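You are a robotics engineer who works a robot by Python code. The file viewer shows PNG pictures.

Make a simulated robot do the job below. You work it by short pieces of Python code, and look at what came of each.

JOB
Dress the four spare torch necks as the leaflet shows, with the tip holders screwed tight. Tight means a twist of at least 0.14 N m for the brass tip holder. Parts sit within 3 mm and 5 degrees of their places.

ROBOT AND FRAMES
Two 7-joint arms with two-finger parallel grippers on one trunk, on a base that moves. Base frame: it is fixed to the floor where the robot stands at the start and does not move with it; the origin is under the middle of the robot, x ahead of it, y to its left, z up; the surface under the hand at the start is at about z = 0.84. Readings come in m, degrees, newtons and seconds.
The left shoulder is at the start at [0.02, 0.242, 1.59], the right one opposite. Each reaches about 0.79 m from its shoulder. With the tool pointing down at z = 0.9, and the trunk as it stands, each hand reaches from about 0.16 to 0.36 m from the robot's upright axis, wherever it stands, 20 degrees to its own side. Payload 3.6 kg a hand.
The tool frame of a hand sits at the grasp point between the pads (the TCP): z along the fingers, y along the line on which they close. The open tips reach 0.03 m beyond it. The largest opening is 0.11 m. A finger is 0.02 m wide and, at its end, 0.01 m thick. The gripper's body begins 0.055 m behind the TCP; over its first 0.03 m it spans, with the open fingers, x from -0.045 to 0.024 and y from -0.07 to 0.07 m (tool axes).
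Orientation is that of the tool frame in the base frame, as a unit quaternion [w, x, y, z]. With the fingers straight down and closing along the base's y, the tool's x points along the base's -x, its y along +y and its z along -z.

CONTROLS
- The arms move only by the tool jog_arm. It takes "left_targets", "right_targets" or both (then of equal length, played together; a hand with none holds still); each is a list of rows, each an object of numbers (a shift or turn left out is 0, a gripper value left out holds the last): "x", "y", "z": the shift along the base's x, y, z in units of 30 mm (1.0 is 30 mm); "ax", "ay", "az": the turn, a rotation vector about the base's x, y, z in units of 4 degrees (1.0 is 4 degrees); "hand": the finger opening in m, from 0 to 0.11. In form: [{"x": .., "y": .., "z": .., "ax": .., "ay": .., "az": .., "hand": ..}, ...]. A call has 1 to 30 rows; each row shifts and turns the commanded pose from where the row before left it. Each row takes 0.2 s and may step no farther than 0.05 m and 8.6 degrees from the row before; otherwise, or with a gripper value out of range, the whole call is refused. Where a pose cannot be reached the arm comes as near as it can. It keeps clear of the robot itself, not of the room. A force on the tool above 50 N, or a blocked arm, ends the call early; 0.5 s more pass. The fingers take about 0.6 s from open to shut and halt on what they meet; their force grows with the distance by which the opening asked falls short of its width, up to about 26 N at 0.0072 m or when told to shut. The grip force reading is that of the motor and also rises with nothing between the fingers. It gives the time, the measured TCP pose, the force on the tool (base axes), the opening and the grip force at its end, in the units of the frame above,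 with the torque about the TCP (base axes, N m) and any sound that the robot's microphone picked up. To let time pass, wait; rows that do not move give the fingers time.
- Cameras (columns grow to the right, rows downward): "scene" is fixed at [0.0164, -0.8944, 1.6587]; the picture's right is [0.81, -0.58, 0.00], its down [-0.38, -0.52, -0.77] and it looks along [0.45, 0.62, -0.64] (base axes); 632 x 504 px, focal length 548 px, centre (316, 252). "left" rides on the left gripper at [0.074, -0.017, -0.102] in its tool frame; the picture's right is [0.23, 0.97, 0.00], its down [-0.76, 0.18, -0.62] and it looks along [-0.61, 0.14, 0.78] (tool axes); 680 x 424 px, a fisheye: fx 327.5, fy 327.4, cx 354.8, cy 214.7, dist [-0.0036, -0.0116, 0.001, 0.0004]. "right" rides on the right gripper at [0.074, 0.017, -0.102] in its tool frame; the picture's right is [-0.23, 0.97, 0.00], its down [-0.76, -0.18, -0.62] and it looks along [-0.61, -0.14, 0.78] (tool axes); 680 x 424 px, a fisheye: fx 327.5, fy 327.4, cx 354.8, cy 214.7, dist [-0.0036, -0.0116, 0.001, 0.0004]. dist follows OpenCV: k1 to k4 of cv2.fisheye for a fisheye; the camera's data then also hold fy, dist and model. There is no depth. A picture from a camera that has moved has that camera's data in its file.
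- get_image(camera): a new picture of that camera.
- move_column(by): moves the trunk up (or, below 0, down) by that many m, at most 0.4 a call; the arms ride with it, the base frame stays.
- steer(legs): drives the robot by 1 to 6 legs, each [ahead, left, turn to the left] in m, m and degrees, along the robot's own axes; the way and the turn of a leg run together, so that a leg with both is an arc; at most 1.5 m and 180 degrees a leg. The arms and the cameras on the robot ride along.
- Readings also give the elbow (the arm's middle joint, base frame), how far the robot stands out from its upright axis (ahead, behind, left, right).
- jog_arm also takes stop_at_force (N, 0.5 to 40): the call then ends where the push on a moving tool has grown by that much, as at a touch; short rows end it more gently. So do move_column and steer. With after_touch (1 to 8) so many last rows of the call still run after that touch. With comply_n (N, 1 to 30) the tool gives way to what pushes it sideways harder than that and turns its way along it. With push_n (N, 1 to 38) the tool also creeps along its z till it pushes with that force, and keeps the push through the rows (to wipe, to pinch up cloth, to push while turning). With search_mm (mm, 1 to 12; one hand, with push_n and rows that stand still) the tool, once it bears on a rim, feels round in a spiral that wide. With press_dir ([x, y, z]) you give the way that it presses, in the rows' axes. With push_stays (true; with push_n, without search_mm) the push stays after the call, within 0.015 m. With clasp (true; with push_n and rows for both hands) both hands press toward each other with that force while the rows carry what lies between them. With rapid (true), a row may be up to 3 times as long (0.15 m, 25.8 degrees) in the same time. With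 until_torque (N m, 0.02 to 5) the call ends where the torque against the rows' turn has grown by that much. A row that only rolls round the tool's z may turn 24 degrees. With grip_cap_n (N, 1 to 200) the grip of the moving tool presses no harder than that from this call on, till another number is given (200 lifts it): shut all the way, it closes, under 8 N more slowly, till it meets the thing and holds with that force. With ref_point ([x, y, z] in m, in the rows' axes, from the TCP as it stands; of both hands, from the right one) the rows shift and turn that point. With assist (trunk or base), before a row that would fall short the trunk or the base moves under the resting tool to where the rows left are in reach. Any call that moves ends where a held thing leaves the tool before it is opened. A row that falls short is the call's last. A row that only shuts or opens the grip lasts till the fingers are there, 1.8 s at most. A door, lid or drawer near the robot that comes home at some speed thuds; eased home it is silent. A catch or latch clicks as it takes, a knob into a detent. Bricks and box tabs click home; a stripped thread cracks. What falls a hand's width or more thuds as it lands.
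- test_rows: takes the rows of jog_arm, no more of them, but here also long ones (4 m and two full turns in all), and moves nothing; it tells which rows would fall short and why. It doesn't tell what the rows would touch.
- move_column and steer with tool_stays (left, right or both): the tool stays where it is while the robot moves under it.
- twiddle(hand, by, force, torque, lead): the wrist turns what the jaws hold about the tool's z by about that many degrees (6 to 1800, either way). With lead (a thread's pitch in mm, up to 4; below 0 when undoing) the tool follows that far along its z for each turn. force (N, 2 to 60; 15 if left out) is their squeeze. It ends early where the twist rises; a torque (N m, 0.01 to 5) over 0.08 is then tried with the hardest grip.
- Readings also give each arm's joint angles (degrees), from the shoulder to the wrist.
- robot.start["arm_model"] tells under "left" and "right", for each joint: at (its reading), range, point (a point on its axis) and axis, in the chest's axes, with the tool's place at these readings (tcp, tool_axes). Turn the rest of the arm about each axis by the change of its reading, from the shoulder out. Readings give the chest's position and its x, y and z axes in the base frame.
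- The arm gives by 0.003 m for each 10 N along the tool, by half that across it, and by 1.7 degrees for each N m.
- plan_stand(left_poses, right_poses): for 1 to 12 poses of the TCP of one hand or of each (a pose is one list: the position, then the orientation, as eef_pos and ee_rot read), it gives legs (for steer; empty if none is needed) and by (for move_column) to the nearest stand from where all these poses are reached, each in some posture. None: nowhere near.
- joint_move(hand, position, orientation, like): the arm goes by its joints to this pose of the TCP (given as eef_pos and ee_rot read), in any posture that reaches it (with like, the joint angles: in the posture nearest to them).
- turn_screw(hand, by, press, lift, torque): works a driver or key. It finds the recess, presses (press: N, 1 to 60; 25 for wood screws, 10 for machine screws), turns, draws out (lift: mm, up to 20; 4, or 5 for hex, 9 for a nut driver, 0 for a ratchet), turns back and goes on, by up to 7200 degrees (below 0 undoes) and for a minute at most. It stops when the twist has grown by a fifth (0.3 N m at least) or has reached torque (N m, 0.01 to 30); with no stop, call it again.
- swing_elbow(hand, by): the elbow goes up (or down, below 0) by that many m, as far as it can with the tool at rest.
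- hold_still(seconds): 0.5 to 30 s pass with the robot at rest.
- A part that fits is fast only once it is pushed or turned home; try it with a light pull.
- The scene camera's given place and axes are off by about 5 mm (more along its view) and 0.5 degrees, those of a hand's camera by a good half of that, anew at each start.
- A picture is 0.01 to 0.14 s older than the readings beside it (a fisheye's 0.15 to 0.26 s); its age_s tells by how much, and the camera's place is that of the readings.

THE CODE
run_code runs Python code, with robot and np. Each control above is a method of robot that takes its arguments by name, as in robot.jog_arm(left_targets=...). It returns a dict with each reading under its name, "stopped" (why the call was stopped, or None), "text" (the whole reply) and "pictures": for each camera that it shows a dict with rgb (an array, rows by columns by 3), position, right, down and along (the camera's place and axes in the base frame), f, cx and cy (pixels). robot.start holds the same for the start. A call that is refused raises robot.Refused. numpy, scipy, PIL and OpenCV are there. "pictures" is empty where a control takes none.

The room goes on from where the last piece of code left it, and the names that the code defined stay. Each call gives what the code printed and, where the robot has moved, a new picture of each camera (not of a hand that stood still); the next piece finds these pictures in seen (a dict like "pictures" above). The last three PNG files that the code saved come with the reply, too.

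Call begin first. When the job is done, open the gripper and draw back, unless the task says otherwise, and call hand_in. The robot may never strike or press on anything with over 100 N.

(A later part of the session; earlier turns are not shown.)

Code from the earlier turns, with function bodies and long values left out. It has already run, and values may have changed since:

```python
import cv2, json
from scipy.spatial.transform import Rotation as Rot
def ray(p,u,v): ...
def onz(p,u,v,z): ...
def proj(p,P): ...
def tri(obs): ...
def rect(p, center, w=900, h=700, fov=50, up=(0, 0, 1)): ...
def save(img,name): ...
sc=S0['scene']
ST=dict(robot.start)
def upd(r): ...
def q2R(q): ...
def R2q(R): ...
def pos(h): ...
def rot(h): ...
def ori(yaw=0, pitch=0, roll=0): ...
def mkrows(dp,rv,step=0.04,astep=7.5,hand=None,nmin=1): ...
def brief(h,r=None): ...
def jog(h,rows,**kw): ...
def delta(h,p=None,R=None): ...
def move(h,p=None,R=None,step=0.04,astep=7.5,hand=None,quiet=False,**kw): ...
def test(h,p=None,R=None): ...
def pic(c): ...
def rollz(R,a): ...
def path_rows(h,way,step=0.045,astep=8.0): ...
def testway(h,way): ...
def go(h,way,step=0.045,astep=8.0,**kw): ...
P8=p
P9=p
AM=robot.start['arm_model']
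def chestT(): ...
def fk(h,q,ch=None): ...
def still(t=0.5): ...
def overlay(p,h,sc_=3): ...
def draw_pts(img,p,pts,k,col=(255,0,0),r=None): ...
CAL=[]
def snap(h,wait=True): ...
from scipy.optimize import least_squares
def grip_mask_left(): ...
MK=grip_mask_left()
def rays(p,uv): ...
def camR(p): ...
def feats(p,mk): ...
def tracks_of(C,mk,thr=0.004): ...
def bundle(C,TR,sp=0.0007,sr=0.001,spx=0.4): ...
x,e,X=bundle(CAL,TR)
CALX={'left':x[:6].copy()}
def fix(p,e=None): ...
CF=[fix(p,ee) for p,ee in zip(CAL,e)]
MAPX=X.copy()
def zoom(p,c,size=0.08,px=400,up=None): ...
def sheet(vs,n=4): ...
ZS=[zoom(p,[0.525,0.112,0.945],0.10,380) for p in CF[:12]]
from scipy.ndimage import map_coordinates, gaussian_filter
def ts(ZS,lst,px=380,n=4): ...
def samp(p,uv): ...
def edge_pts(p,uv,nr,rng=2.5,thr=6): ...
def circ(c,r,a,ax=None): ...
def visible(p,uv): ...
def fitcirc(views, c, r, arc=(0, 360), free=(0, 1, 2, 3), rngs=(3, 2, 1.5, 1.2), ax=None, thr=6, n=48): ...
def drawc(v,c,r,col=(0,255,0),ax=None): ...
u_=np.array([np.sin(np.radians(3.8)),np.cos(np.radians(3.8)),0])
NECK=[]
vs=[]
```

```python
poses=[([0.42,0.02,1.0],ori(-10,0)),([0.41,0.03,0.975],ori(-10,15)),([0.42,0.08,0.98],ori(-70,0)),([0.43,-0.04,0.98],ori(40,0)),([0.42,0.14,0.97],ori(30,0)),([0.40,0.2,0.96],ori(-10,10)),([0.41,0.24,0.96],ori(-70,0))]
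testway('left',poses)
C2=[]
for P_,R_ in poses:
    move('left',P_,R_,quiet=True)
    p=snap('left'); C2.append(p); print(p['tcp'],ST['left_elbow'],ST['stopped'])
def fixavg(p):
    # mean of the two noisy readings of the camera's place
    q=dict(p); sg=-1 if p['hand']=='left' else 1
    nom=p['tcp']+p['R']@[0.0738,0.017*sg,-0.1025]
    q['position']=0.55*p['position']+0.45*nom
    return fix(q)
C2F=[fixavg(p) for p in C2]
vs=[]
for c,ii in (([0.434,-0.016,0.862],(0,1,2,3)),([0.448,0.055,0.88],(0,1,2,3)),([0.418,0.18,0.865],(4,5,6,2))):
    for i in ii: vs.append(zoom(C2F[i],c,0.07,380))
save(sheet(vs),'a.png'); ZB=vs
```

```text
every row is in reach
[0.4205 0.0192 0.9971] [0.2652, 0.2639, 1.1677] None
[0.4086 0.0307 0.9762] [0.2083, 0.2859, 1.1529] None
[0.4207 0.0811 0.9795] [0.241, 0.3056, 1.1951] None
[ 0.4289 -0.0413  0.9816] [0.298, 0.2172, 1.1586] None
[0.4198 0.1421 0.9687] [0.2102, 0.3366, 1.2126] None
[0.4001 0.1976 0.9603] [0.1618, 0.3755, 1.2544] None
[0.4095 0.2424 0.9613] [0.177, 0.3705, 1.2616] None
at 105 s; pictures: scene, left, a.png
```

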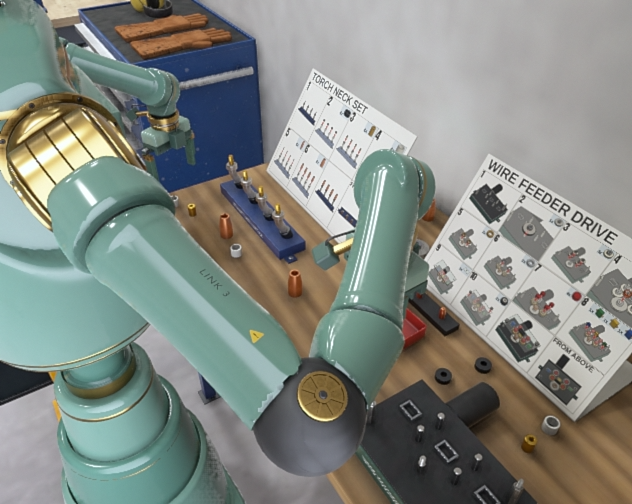

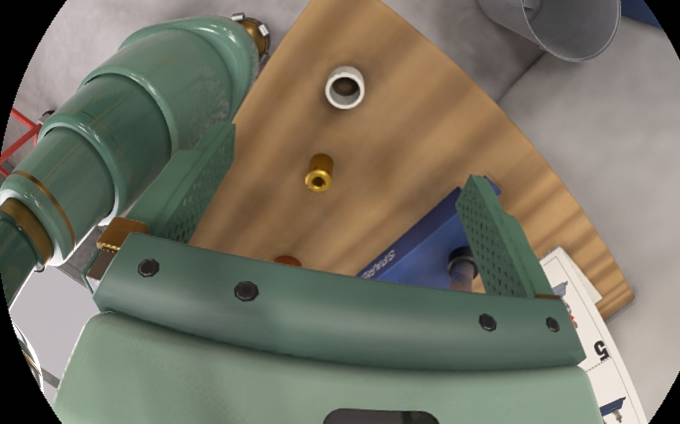

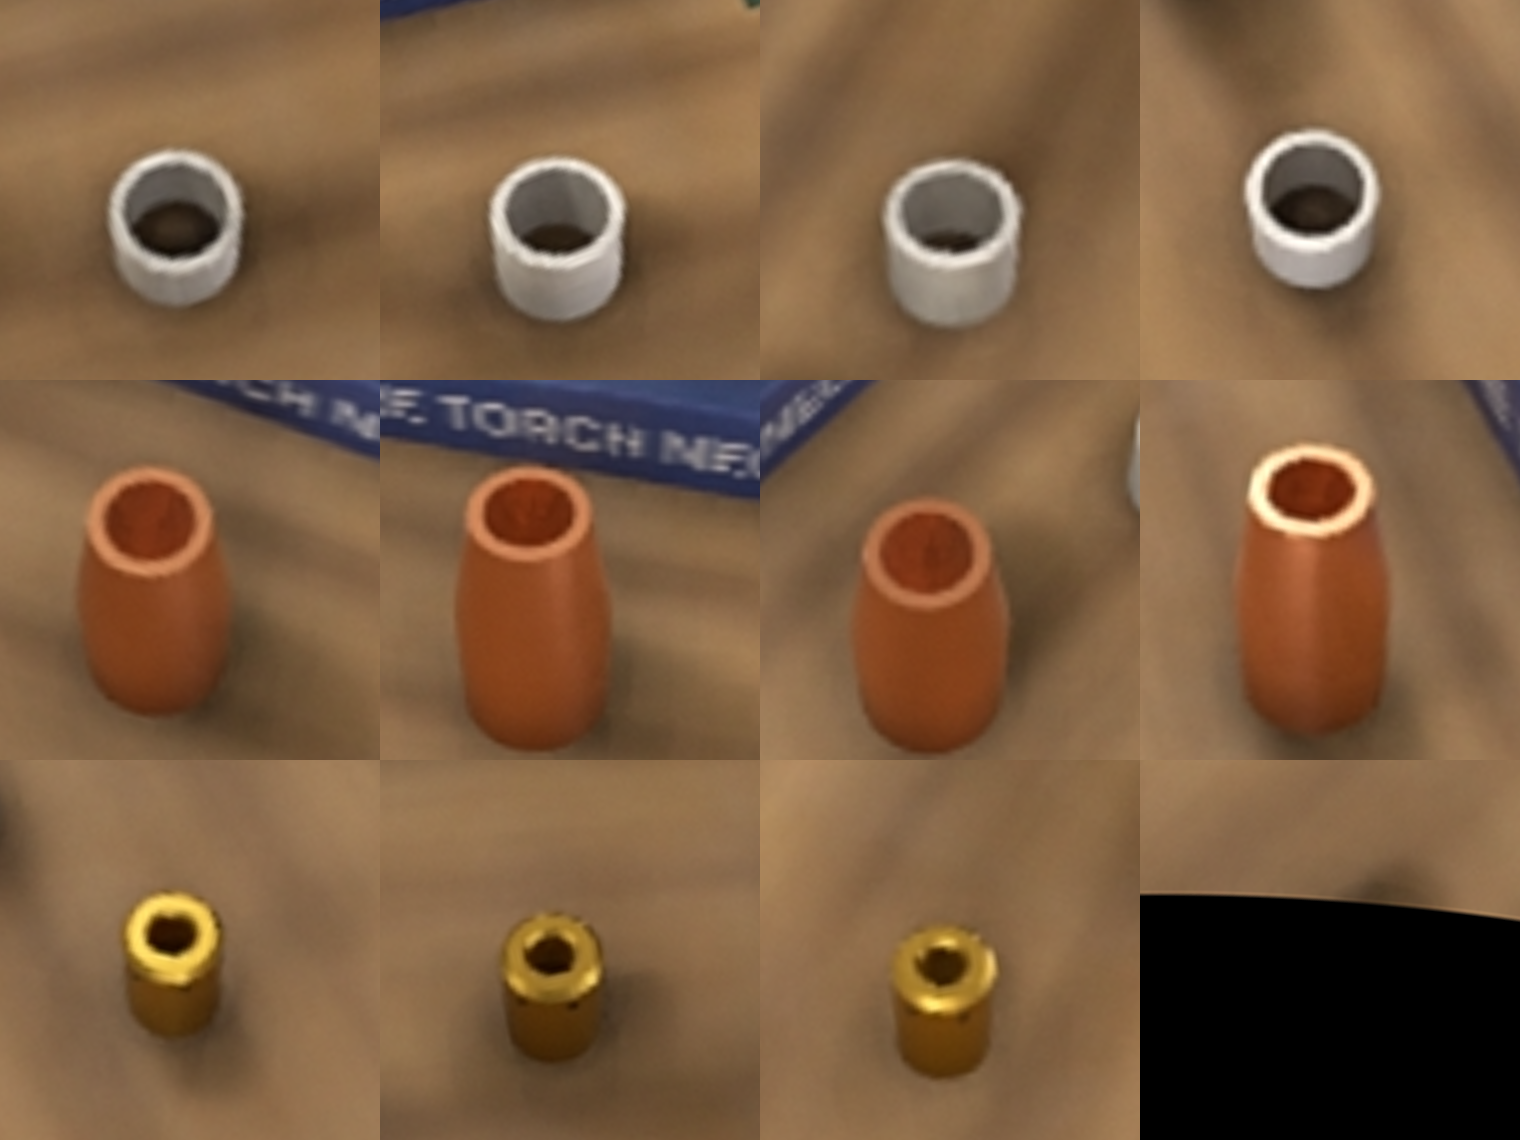

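```python
cw,_=ts(ZB,[(0,177,210),(1,558,211),(2,953,212),(3,1313,183)]); cn,_=ts(ZB,[(4,150,521),(5,529,513),(6,926,552),(7,1311,490)]); cb,_=ts(ZB,[(8,172,934),(9,550,953),(10,943,965)])
print(cw,cn,cb)
VW=C2F[:4]+[CF[1],CF[9]]
fw=fitcirc(VW,cw,0.012,arc=(-90,90),rngs=(1.5,1.2,1));print('white top out',fw)
fwi=fitcirc(VW,cw,0.0092,arc=(0,360),rngs=(1.5,1.2,1));print('white top in',fwi)
fwb=fitcirc(VW,[*fwi[0][:2],0.841],0.012,arc=(110,250),free=(2,));print('white bottom',fwb)
fn=fitcirc(VW,cn,0.0105,arc=(0,360),rngs=(1.5,1.2,1));print('noz top out',fn)
fni=fitcirc(VW,cn,0.0078,arc=(0,360),rngs=(1.5,1.2,1));print('noz top in',fni)
fnb=fitcirc(VW,[*fni[0][:2],0.841],0.014,arc=(100,260),free=(2,3));print('noz bottom',fnb)
VB=C2F[4:7]+[CF[9],CF[2]]
fb=fitcirc(VB,cb,0.009,arc=(-90,90),rngs=(1.5,1.2,1));print('brass top out',fb)
fbi=fitcirc(VB,cb,0.004,arc=(0,360),rngs=(1.5,1.2,1));print('brass top in',fbi)
fbb=fitcirc(VB,[*fbi[0][:2],0.841],0.009,arc=(100,260),free=(2,3));print('brass bottom',fbb)
for k,fs in enumerate([(fw,fwi,fwb),(fn,fni,fnb),(fb,fbi,fbb)]):
    for v in ZB[4*k:4*k+4]:
        for f in fs: drawc(v,f[0][:3],f[0][3])
save(sheet(ZB),'a.png')
```

```text
[ 0.4321 -0.0127  0.86  ] [0.4475 0.062  0.8954] [0.4172 0.1841 0.866 ]
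white top out (array([ 0.4322, -0.0129,  0.8595,  0.0122]), 0.26672654004470364, 144)
white top in (array([ 0.4323, -0.0129,  0.8595,  0.0095]), 0.23115635614862248, 288)
white bottom (array([ 0.4323, -0.0129,  0.8395,  0.012 ]), 0.26216106283851537, 112)
noz top out (array([0.4473, 0.0621, 0.8957, 0.0108]), 0.24659758308256008, 278)
noz top in (array([0.4474, 0.0621, 0.8956, 0.008 ]), 0.24016356637279207, 282)
noz bottom (array([0.4474, 0.0621, 0.8389, 0.015 ]), 0.30328367547060603, 128)
brass top out (array([0.417 , 0.1841, 0.8652, 0.0088]), 0.3544706629211008, 111)
brass top in (array([0.4171, 0.1841, 0.866 , 0.0043]), 0.23214879352383067, 225)
brass bottom (array([0.4171, 0.1841, 0.8393, 0.0093]), 0.2652285147805779, 109)
at 105 s; pictures: a.png
```

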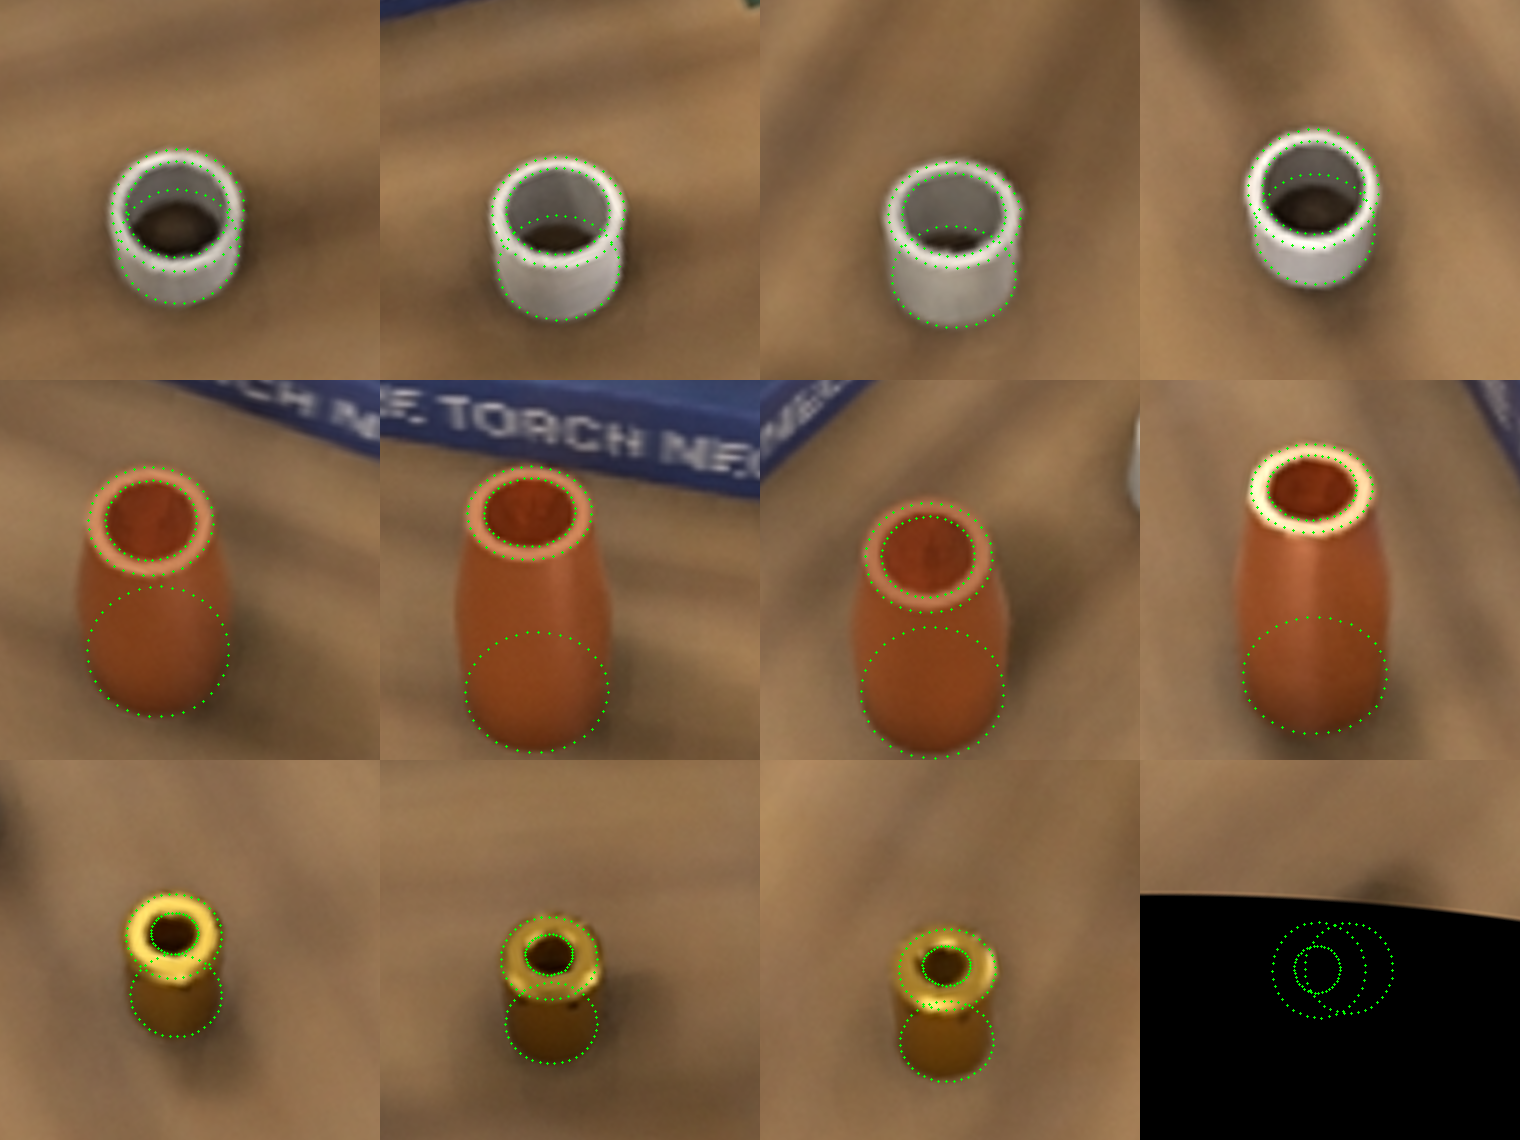

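```python
ZT=0.8395
sel=(MAPX[:,0]>0.62)&(MAPX[:,1]>-0.17)&(MAPX[:,1]<0.24)&(MAPX[:,2]>0.85)
Q=MAPX[sel]
for _ in range(4):
    c=Q.mean(0); n=np.linalg.svd(Q-c)[2][2]; d=(Q-c)@n; Q=Q[np.abs(d)<max(0.001,2*d.std())]
n=n*np.sign(n[2]); print(len(Q),c,n,d.std(),'lean',np.degrees(np.arcsin(n[2])),'yaw',np.degrees(np.arctan2(-n[1],-n[0])))
LC,LN=c,n
def onplane(p,u,v,c,n):
    o,d=ray(p,u,v); return o+d*((c-o)@n)/(d@n)
move('left',[0.45,0.2,1.12],ori(-10,10),quiet=True)
move('left',[0.56,0.05,1.17],ori(-10,32))
p=fixavg(snap('left')); VL=rect(p,[0.72,0.03,0.97],1500,1000,90); save(VL,'a.png')
```

```text
83 [0.698  0.0714 0.9142] [-0.8606  0.0633  0.5054] 0.0006379771288164541 lean 30.355799567198883 yaw -4.209358177759302
left pos [0.5605 0.0485 1.1668] z [ 0.5206 -0.0934 -0.8487] yaw -9.9 F [-0.2, -0.4, 0.6] T [-0.01, 0.0, 0.0] w 0.1099 g 0.1 stop None t 108.9
at 109 s; pictures: scene, left, a.png
```

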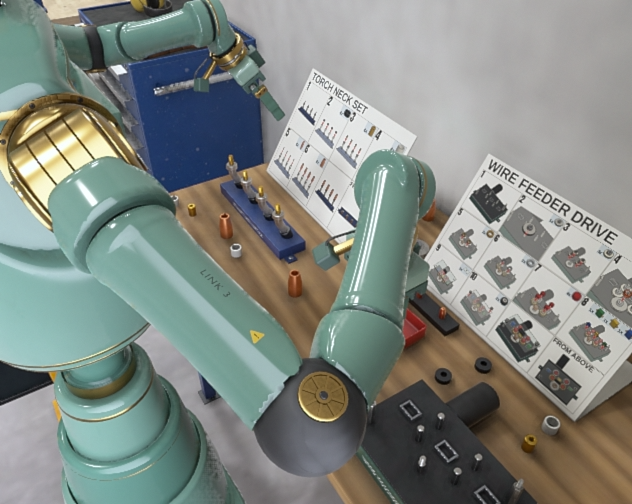

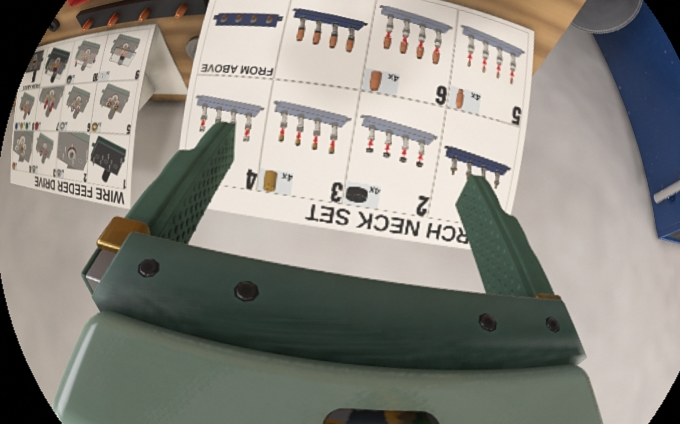

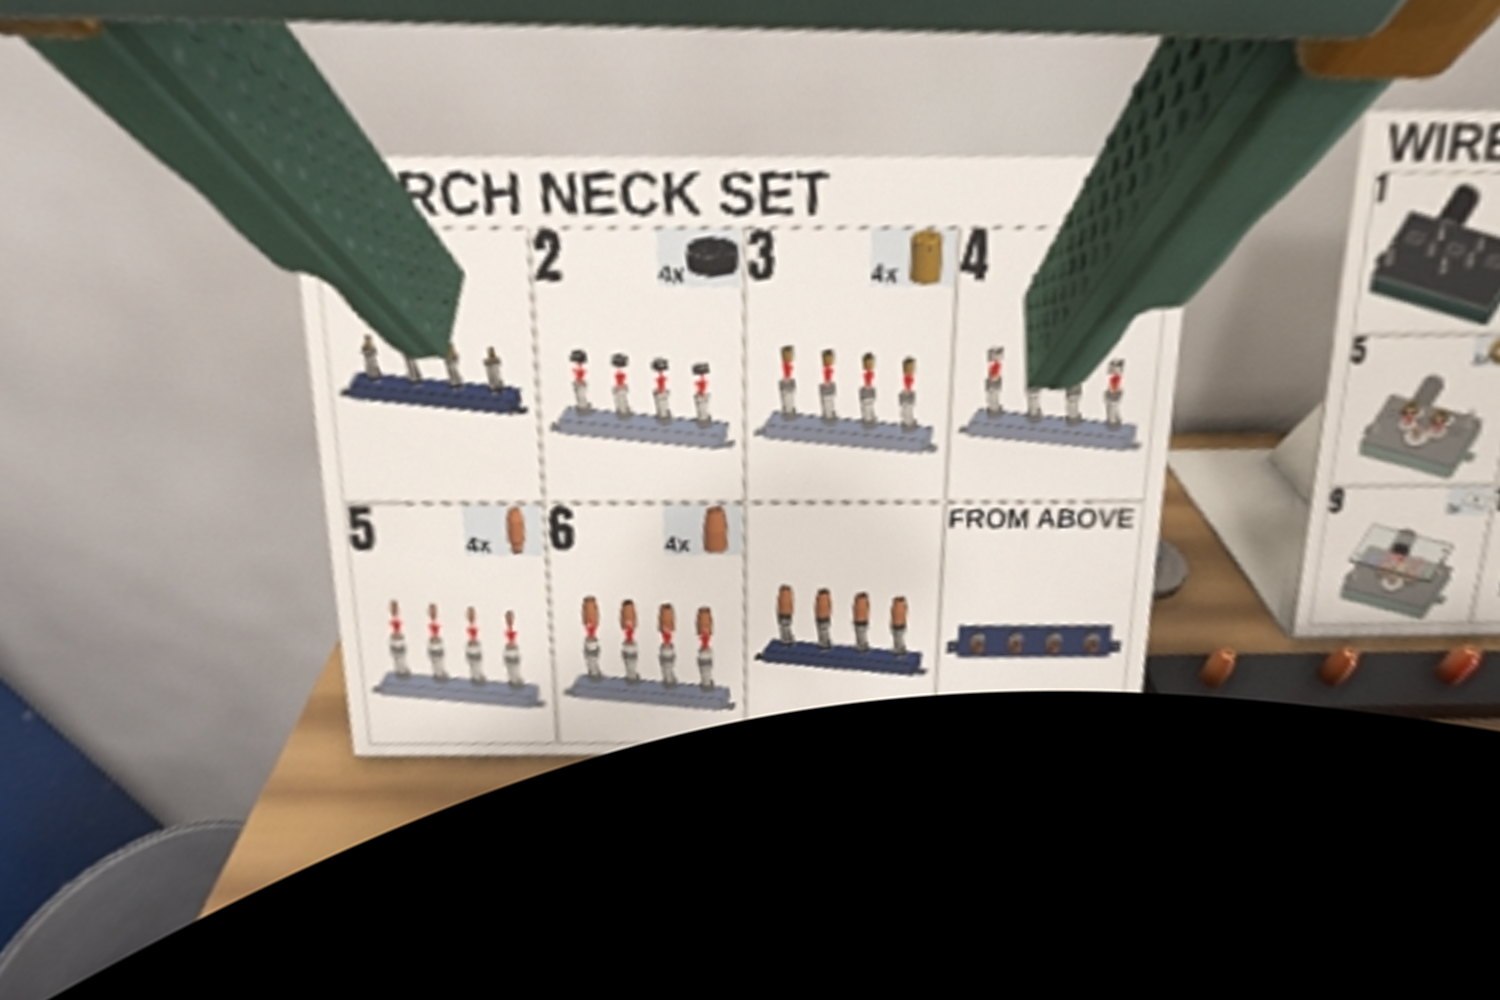

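```python
for n,uv in dict(BL=(353,755),Lmid=(300,280),top=(800,155),topR=(1090,157),Rmid=(1181,310),Rlow=(1144,690)).items(): print(n,onplane(VL,*uv,LC,LN))
print('feeder BL',onz(VL,1293,636,0.843),'base back L',onz(VL,1168,450,0.843),'rib',onz(VL,1270,455,0.843),'holder',onz(VL,1150,655,0.853))
print('feeder TL',tri([(VL,1364,112),(sc,488,154)]))
print('feeder BR',onz(sc,575,420,0.843),'BL',onz(sc,414,277,0.843))
print('tip1',tri([(VL,1226,655),(sc,380,252)]))
F9=fix(dict(P9,hand='left')); V9=rect(F9,[0.85,0.05,0.85],1600,900,90,up=(1,0,0))
F8=fix(dict(P8,hand='left'))
for n,uv,z in [('brass',(263,123),0.8655),('white',(308,114),0.8595),('black',(365,135),0.8515),('noz',(460,177),0.8395),('corner',(229,82),0.8395),('edge',(400,127),0.8395),('edge',(560,191),0.8395)]:
    print(n,onz(F9,*uv,z))
for n,uv,z in [('brass',(212,228),0.8655),('white',(250,221),0.8595),('black',(298,238),0.8515),('noz',(397,264),0.8955)]:
    print(n,onz(F8,*uv,z))
p=C2F[6]
for uv in [(310,1),(232,120),(380,1),(500,105),(636,298),(192,245)]: print(uv,onz(p,*uv,ZT))
save(cv2.resize(F9['rgb'][60:240,200:580],None,fx=4,fy=4,interpolation=cv2.INTER_CUBIC),'a.png')
```

```text
BL [0.6709 0.2475 0.846 ]
Lmid [0.7946 0.2382 1.0579]
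top [0.805  0.0002 1.1054]
topR [ 0.7947 -0.1336  1.1045]
Rmid [ 0.7563 -0.1805  1.0451]
Rlow [ 0.6578 -0.1744  0.8765]
feeder BL [ 0.71   -0.3078  0.843 ] base back L [ 0.8989 -0.3244  0.843 ] rib [ 0.8861 -0.403   0.843 ] holder [ 0.6959 -0.2052  0.853 ]
feeder TL (array([ 0.8568, -0.3127,  1.1043]), [0.000365930874660555, 0.00036593087466092056])
feeder BR [ 0.6802 -0.7223  0.843 ] BL [ 0.7065 -0.3018  0.843 ]
tip1 (array([ 0.6714, -0.2257,  0.8811]), [0.0013027401446856935, 0.00130274014468543])
brass [0.8926 0.1877 0.8655]
white [0.9232 0.1214 0.8595]
black [0.9119 0.023  0.8515]
noz [ 0.8851 -0.1639  0.8395]
corner [0.9598 0.2705 0.8395]
edge [ 0.9444 -0.0357  0.8395]
edge [ 0.9193 -0.4201  0.8395]
brass [0.903  0.1866 0.8655]
white [0.9342 0.1177 0.8595]
black [0.9223 0.0195 0.8515]
noz [ 0.8954 -0.1696  0.8955]
(310, 1) [0.3474 0.285  0.8395]
(232, 120) [0.3406 0.1802 0.8395]
(380, 1) [0.3846 0.3093 0.8395]
(500, 105) [0.4996 0.3042 0.8395]
(636, 298) [0.9779 0.275  0.8395]
(192, 245) [0.3505 0.0269 0.8395]
at 109 s; pictures: a.png
```

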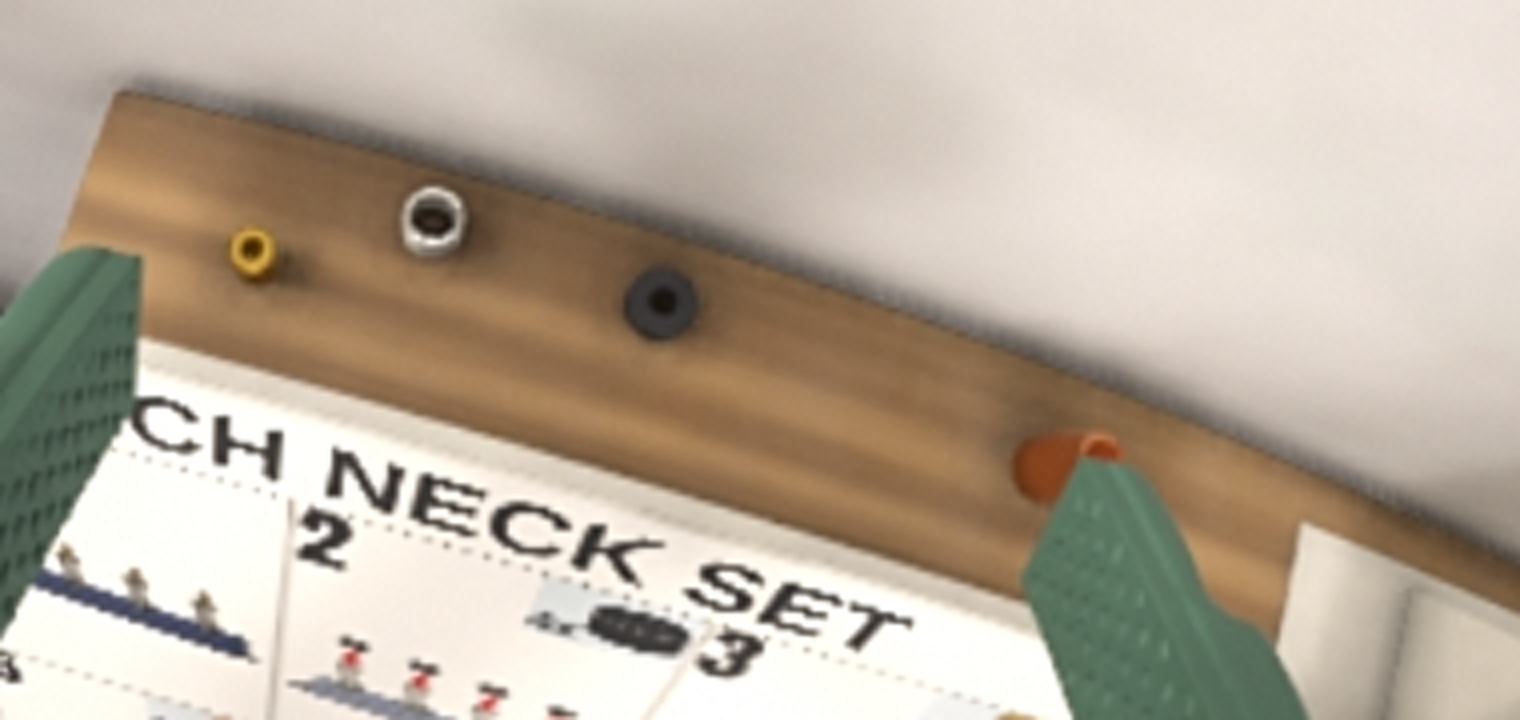

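```python
move('left',[0.50,0.12,1.08],ori(-10,10),quiet=True)
move('right',[0.45,-0.45,1.06],ori(0,0),quiet=True)
TRK=[]
for i in range(2):
    r=upd(robot.move_column(by=-0.05,tool_stays='both'))
    print(r['stopped'],ST['chest position'],ST['chest axes'][0],ST['robot x, y, heading'],ST['stands out'],ST['trunk travel left (down, up)'])
```

```text
None [0.0879, -0.1534, 1.3218] [0.9985, 0.0001, -0.0541] [0.0657, -0.1557, 0.0] [0.466, 0.324, 0.565, 0.564] [-0.433, 0.33]
None [0.1006, -0.1527, 1.2697] [0.9965, 0.0001, -0.0836] [0.0657, -0.1557, 0.0] [0.466, 0.324, 0.571, 0.577] [-0.383, 0.38]
at 116 s; pictures: scene, right, left
```

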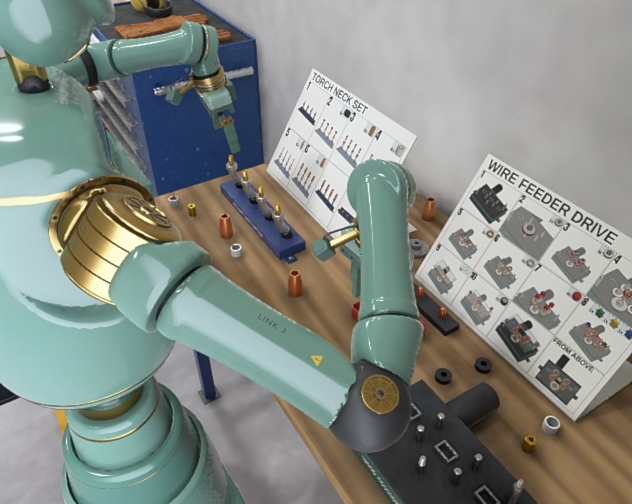

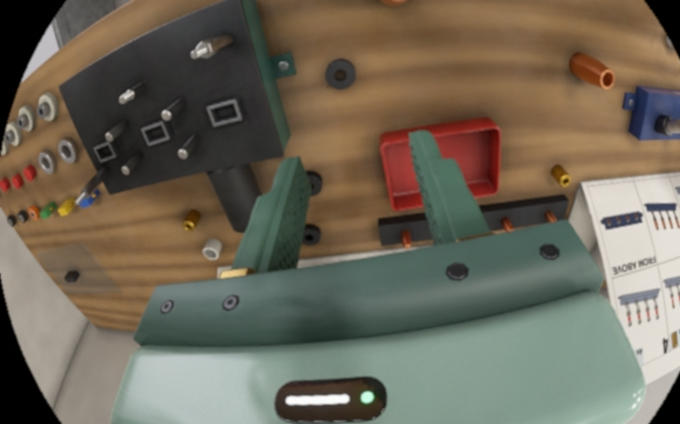

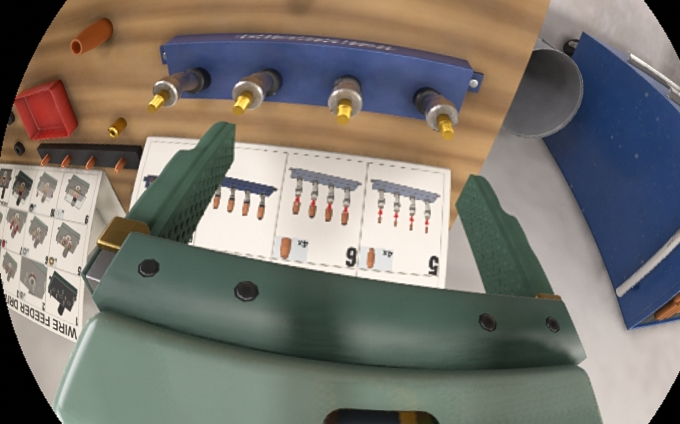

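```python
p=seen['scene']; v=dict(p); k=2
v=dict(p,rgb=cv2.resize(p['rgb'],None,fx=k,fy=k,interpolation=cv2.INTER_CUBIC),f=p['f']*k,cx=p['cx']*k+0.5,cy=p['cy']*k+0.5)
A,c=chestT()
for dz,r,col in [(0.30,0.14,(255,0,0)),(0.33,0.13,(255,255,0))]: drawc(v,c-A[:,2]*dz,r,col,ax=A[:,2])
for z,r,col in [(0.85,0.06,(255,0,255)),(0.78,0.085,(0,0,255)),(0.70,0.11,(255,128,0))]: drawc(v,[0.066,-0.155,z],r,col)
save(cv2.resize(v['rgb'][500:,:600],None,fx=2,fy=2),'a.png')
```

```text
at 116 s; pictures: a.png
```

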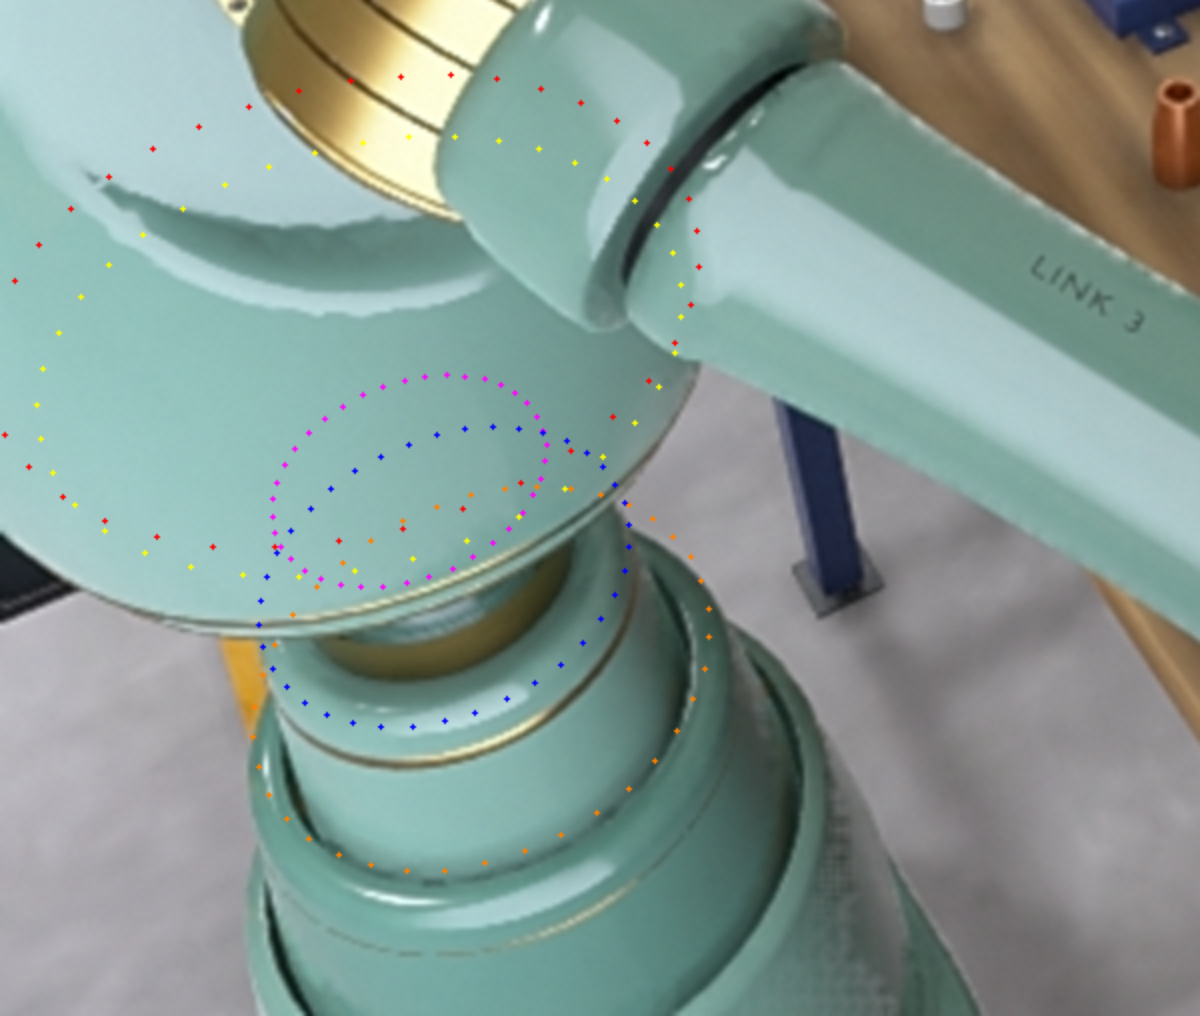

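```python
from scipy.optimize import minimize
import time
def Rz(a): c,s_=np.cos(np.radians(a)),np.sin(np.radians(a)); return np.array([[c,-s_,0],[s_,c,0],[0,0,1]])
def Ry(a): c,s_=np.cos(np.radians(a)),np.sin(np.radians(a)); return np.array([[c,0,s_],[0,1,0],[-s_,0,c]])
def chest_of(bx,by,hd,zc):
    dx=np.interp(zc,[1.27,1.32,1.37,1.59],[0.035,0.0225,0.015,0]); pt=np.interp(zc,[1.27,1.32,1.37,1.59],[4.8,3.1,1.93,0.07])
    return Rz(hd)@Ry(pt),np.array([bx,by,zc])+Rz(hd)@[dx,0,0]
AX={h:np.array(AM[h]['axis'])/np.linalg.norm(AM[h]['axis'],axis=1)[:,None] for h in AM}
KK={h:[np.array([[0,-a[2],a[1]],[a[2],0,-a[0]],[-a[1],a[0],0]]) for a in AX[h]] for h in AM}
PT={h:np.array(AM[h]['point']) for h in AM}; AT={h:np.array(AM[h]['at']) for h in AM}; RG={h:np.array(AM[h]['range']) for h in AM}
def fk2(h,q,ch):
    R,t=ch; th=np.radians(np.asarray(q)-AT[h]); J=[]; Z=[]
    for i in range(7):
        J.append(R@PT[h][i]+t); Z.append(R@AX[h][i]); K=KK[h][i]
        Ri=np.eye(3)+np.sin(th[i])*K+(1-np.cos(th[i]))*K@K
        t=R@(PT[h][i]-Ri@PT[h][i])+t; R=R@Ri
    return R@np.array(AM[h]['tcp'])+t,R@np.array(AM[h]['tool_axes']).T,np.array(J),np.array(Z)
def hand_sph(h,w=0.045):
    sg=-1 if h=='left' else 1; S=[]
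    for sy in(-1,1):
        for z in(0.026,0.01): 
            for x_ in(-0.005,0.005): S.append((x_,sy*(w/2+0.005),z,0.005))
        for z in(-0.01,-0.03,-0.05): S.append((0,sy*(w/2+0.008),z,0.012))
    for y in(-0.06,-0.03,0,0.03,0.06):
        for x_ in(-0.035,-0.01,0.014):
            for z in(-0.065,-0.095): S.append((x_,y,z,0.011))
    S+=[(0,0,-0.115,0.038),(0,0,-0.15,0.04),(0.087,sg*0.02,-0.117,0.026),(0.055,sg*0.013,-0.135,0.025),(0,0,-0.19,0.05)]
    return np.array(S)
def arm_sph(h,q,ch,w=0.045):
    p,R,J,Z=fk2(h,q,ch); H=hand_sph(h,w); P=p+H[:,:3]@R.T; r=H[:,3]
    s_=np.linspace(0,1,9)[:,None]
    Fa=J[3]+(J[5]-J[3])*s_; Ua=J[1]+(J[3]-J[1])*s_
    return p,R,np.vstack([P,Fa,Ua]),np.concatenate([r,np.full(9,0.046),np.full(9,0.056)]),J
def box(c,R,hs): return (np.array(c,float),np.array(R,float),np.array(hs,float))
def sdf(b,P):
    d=np.abs((P-b[0])@b[1])-b[2]; return np.linalg.norm(np.maximum(d,0),axis=1)+np.minimum(d.max(1),0)
def leaflet(BL,yaw,name):
    R=Rz(yaw); o=np.array([BL[0],BL[1],ZT]); Rb=R@Ry(30); out={}
    out[name+'board']=box(o+R@[0,-0.21,0.004]+Rb@[0.003,0,0.151],Rb,[0.004,0.21,0.151])
    out[name+'base']=box(o+R@[0.095,-0.21,0.003],R,[0.095,0.21,0.003])
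    for i,yy in enumerate((-0.085,-0.335)):
        for j,(xx,hh) in enumerate(((0.17,0.05),(0.15,0.11),(0.13,0.19))):
            out[name+'rib%d%d'%(i,j)]=box(o+R@[xx-0.04,yy,hh/2],R,[0.05,0.003,hh/2])
    return out
RB=Rz(-3.6); B0=np.array([0.349,0.311,0])
def world(BL=(0.668,0.2475),yaw=-4.2):
    W={}
    W['table']=box(B0+RB@[0.31,-0.8,ZT-0.04],RB,[0.31,0.8,0.04])
    W['wall']=box(B0+RB@[0.622+0.5,0,1],RB,[0.5,3,2])
    W.update(leaflet(BL,yaw,'L')); W.update(leaflet((0.707,-0.305),-4,'F'))
    W['rack']=box([0.538,0.07,0.9],RB,[0.035,0.18,0.066])
    W['tips']=box([0.665,-0.33,0.86],RB,[0.02,0.135,0.025])
    W['gear']=box([0.78,-0.232,0.85],RB,[0.03,0.03,0.02])
    W['post']=box([-0.03,0.48,1],np.eye(3),[0.04,0.04,1])
    return W
def clear(h,q,ch,W,w=0.045,detail=False):
    p,R,P,r,J=arm_sph(h,q,ch,w); D=np.array([sdf(b,P)-r for b in W.values()])
    D[0,:14]+=0.03
    D[1:,:14]+=0.012
    if detail:
        i,j=np.unravel_index(D.argmin(),D.shape); return round(D.min(),4),list(W)[i],int(j)
    return p,R,D
def plan(h,G,W,n=12,zt=0.02,seed=0,fixbase=None,tmax=20):
    rs=np.random.RandomState(seed); out=[]; t0=time.time()
    sc_=np.array([0.1,0.1,50,0.1]+[50]*7)
    lo=np.array([0.0,-0.5,-100,1.27]+list(RG[h][:,0]+8)); hi=np.array([0.2,0.1,100,1.45]+list(RG[h][:,1]-8)); lo[7]=18
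    if fixbase is not None: lo[:4]=np.array(fixbase)-1e-5; hi[:4]=np.array(fixbase)+1e-5
    def res(y):
        x=y*sc_; ch=chest_of(*x[:4]); p,R,D=clear(h,x[4:],ch,W)
        e=[*((p+R[:,2]*zt-G)*300),R[2,1]*30]
        e.append(max(0,((x[:2]-B0[:2])@RB[:2,0])+0.15)*300); e.append(max(0,0.33-np.hypot(x[0]-0.372,x[1]-0.268))*300)
        return np.concatenate([e,(np.maximum(0.035-D.min(0),0)/0.02)**2,(np.maximum(0.035-D.min(1),0)/0.02)**2])
    for k in range(n):
        sg=1 if h=='left' else -1
        x0=np.array([0.17,rs.uniform(-0.3,0),-sg*rs.uniform(20,90),1.3,rs.uniform(20,80),rs.uniform(20,100),rs.uniform(-90,30),rs.uniform(20,70),rs.uniform(-150,150),rs.uniform(-130,130),rs.uniform(-150,150)])
        x0=np.clip(x0,lo+1e-6,hi-1e-6)
        o=least_squares(res,x0/sc_,bounds=(lo/sc_,hi/sc_),max_nfev=60); out.append((o.cost,o.x*sc_))
        if time.time()-t0>tmax: break
    out.sort(key=lambda a:a[0])
    for c,x in out[:3]:
        ch=chest_of(*x[:4]); p,R,J,Z=fk2(h,x[4:],ch)
        print(' cost %.2f'%c,clear(h,x[4:],ch,W,detail=True),'err %.4f'%np.linalg.norm(p+R[:,2]*zt-G),'base',x[:4].round(2),'q',x[4:].round(),'z',R[:,2].round(2),'x',R[:,0].round(2))
    print(' tried',len(out))
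    return out
BACK=dict(brass=[0.898,0.187,0.857],white=[0.928,0.12,0.853],black=[0.917,0.021,0.850],noz=[0.89,-0.167,0.868])
W0=world(); PL={}
for n in('brass','white'):
    print(n); PL[n]=plan('left',np.array(BACK[n]),W0)
```

```text
brass
 cost 0.01 (np.float64(0.0284), 'Lbase', 9) err 0.0001 base [  0.17   0.   -38.23   1.3 ] q [  49.   70.  -97.   52. -156.  -37.   75.] z [ 0.4  -0.61 -0.68] x [ 0.37 -0.57  0.73]
 cost 0.02 (np.float64(0.028), 'Lbase', 9) err 0.0001 base [  0.18   0.   -58.04   1.32] q [ -38.   68.   -8.   49. -156.  -49.   71.] z [ 0.38 -0.64 -0.66] x [ 0.34 -0.57  0.75]
 cost 0.07 (np.float64(0.0273), 'wall', 38) err 0.0002 base [  0.13   0.04 -47.76   1.29] q [ 36.  72. -85.  41.   3.  50.  52.] z [ 0.37 -0.66 -0.66] x [-0.32  0.57 -0.76]
 tried 12
white
 cost 21.34 (np.float64(0.0075), 'wall', 18) err 0.0131 base [  0.18   0.   -38.9    1.27] q [  40.   65.  -77.   44. -156.  -53.   75.] z [ 0.37 -0.79 -0.49] x [ 0.22 -0.44  0.87]
 cost 21.65 (np.float64(0.0077), 'wall', 18) err 0.0133 base [  0.18   0.   -47.7    1.27] q [   5.   71.  -40.   49. -156.  -54.   73.] z [ 0.37 -0.79 -0.49] x [ 0.22 -0.44  0.87]
 cost 37.81 (np.float64(0.0019), 'wall', 38) err 0.0174 base [  0.18   0.   -39.53   1.27] q [ 22.  66. -41.  54. -39.  44.  74.] z [ 0.37 -0.71 -0.6 ] x [-0.29  0.52 -0.8 ]
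 tried 12
at 116 s; pictures: none, as the robot has not moved
```

```python
p=CF[10]
save(zoom(CF[10],[0.56,0.07,0.86],0.5,1200),'a.png'); Vr=zoom(CF[10],[0.56,0.07,0.86],0.5,1200)
W1=world((0.60,0.2525))
for n in('brass','white','black','noz'):
    print(n); PL[n+'1']=plan('left',np.array(BACK[n]),W1,n=16,tmax=12)
```

```text
brass
 cost 0.00 (np.float64(0.0334), 'Lbase', 38) err 0.0000 base [  0.18   0.   -36.51   1.31] q [  50.   65.  -99.   44. -155.  -46.   77.] z [ 0.36 -0.65 -0.67] x [ 0.32 -0.58  0.75]
 cost 0.00 (np.float64(0.032), 'Lbase', 38) err 0.0000 base [  0.18   0.   -53.09   1.3 ] q [ -28.   74.  -18.   53. -156.  -49.   72.] z [ 0.36 -0.67 -0.65] x [ 0.31 -0.57  0.76]
 cost 0.00 (np.float64(0.0316), 'wall', 38) err 0.0000 base [  0.18   0.   -36.43   1.29] q [ 37.  72. -72.  61. -27.  29.  85.] z [ 0.42 -0.56 -0.72] x [-0.43  0.58 -0.7 ]
 tried 16
white
 cost 0.65 (np.float64(0.0221), 'Lboard', 54) err 0.0010 base [  0.18   0.   -79.07   1.36] q [  14.   85. -111.   65.  100.   15.   63.] z [ 0.39 -0.02 -0.92] x [-0.92  0.06 -0.39]
 cost 0.69 (np.float64(0.0215), 'Lboard', 55) err 0.0009 base [  0.18   0.   -76.15   1.35] q [-17.  89. -70.  69. 115.   8.  44.] z [ 0.39 -0.02 -0.92] x [-0.92  0.06 -0.4 ]
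 cost 0.79 (np.float64(0.022), 'Lboard', 54) err 0.0012 base [  0.18  -0.01 -74.54   1.32] q [  34.   94. -118.   74.  -76.   -5. -122.] z [ 0.38 -0.02 -0.92] x [-0.92  0.06 -0.38]
 tried 16
black
 cost 0.38 (np.float64(0.0242), 'wall', 38) err 0.0008 base [  0.18   0.   -77.87   1.34] q [  4.  90. -76.  75.  60. -12. 106.] z [ 0.36 -0.02 -0.93] x [-0.93  0.06 -0.36]
 cost 0.46 (np.float64(0.0236), 'Lboard', 54) err 0.0008 base [  0.17  -0.09 -73.89   1.31] q [ 20.  95. -99.  76.  29.  -2. 130.] z [ 0.35 -0.02 -0.93] x [-0.93  0.06 -0.36]
 cost 0.48 (np.float64(0.0235), 'Lboard', 54) err 0.0009 base [  0.18  -0.   -81.81   1.42] q [  16.   75. -103.   56.  113.    2.   57.] z [ 0.35 -0.02 -0.94] x [-0.93  0.06 -0.35]
 tried 16
noz
 cost 0.00 (np.float64(0.0343), 'gear', 26) err 0.0000 base [  0.11  -0.49 -39.34   1.29] q [ 58.  16.  97.  62. -26. -51. 164.] z [ 0.55  0.25 -0.8 ] x [0.73 0.33 0.6 ]
 cost 0.00 (np.float64(0.0342), 'Lboard', 55) err 0.0000 base [  0.05  -0.5  -47.71   1.29] q [  41.   42.   68.   27.  -18.  -49. -151.] z [ 0.52  0.32 -0.79] x [0.68 0.41 0.61]
 cost 0.00 (np.float64(0.0333), 'Lboard', 55) err 0.0000 base [  0.18  -0.05 -86.61   1.38] q [ 12.  85. -79.  72.  79. -22.  99.] z [ 0.3  -0.02 -0.95] x [-0.95  0.06 -0.3 ]
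 tried 16
at 116 s; pictures: a.png
```

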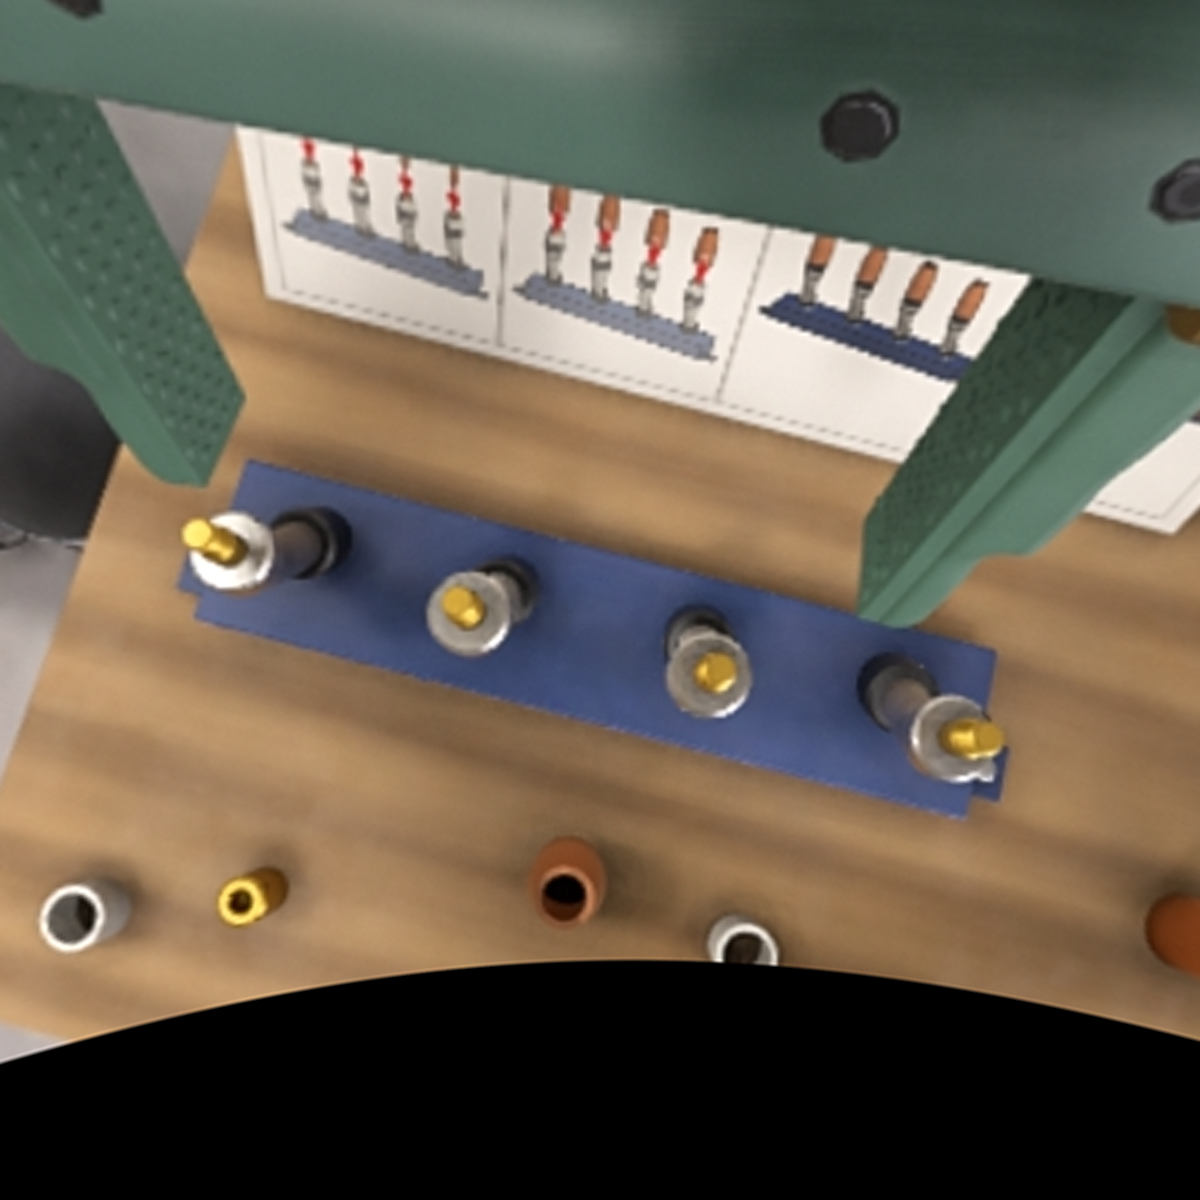

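```python
print([onz(Vr,*uv,0.8645) for uv in [(247,461),(997,650),(195,620),(965,817)]])
print(ray(C2F[6],20,140))
go('right',[([0.30,-0.55,1.15],ori(-40,0)),([0.10,-0.70,1.15],ori(-110,-5))])
p=pic('right'); 
save(rect(p,[-0.2,-0.7,0.0],1400,1000,120,up=(1,0,0)),'a.png'); PR1=p
```

```text
[array([0.5889, 0.2266, 0.8645]), array([ 0.5702, -0.0938,  0.8645]), array([0.5195, 0.2304, 0.8645]), array([ 0.5014, -0.0892,  0.8645])]
(array([0.3688, 0.3051, 1.0613]), array([-0.6223, -0.6073, -0.4939]))
right pos [ 0.1228 -0.6834  1.1465] z [ 0.0221  0.0744 -0.997 ] yaw -102.1 F [-0.5, -0.2, 0.4] T [0.03, 0.01, -0.01] w 0.0502 g 0.1 stop None t 119.0
at 119 s; pictures: scene, right, a.png
```

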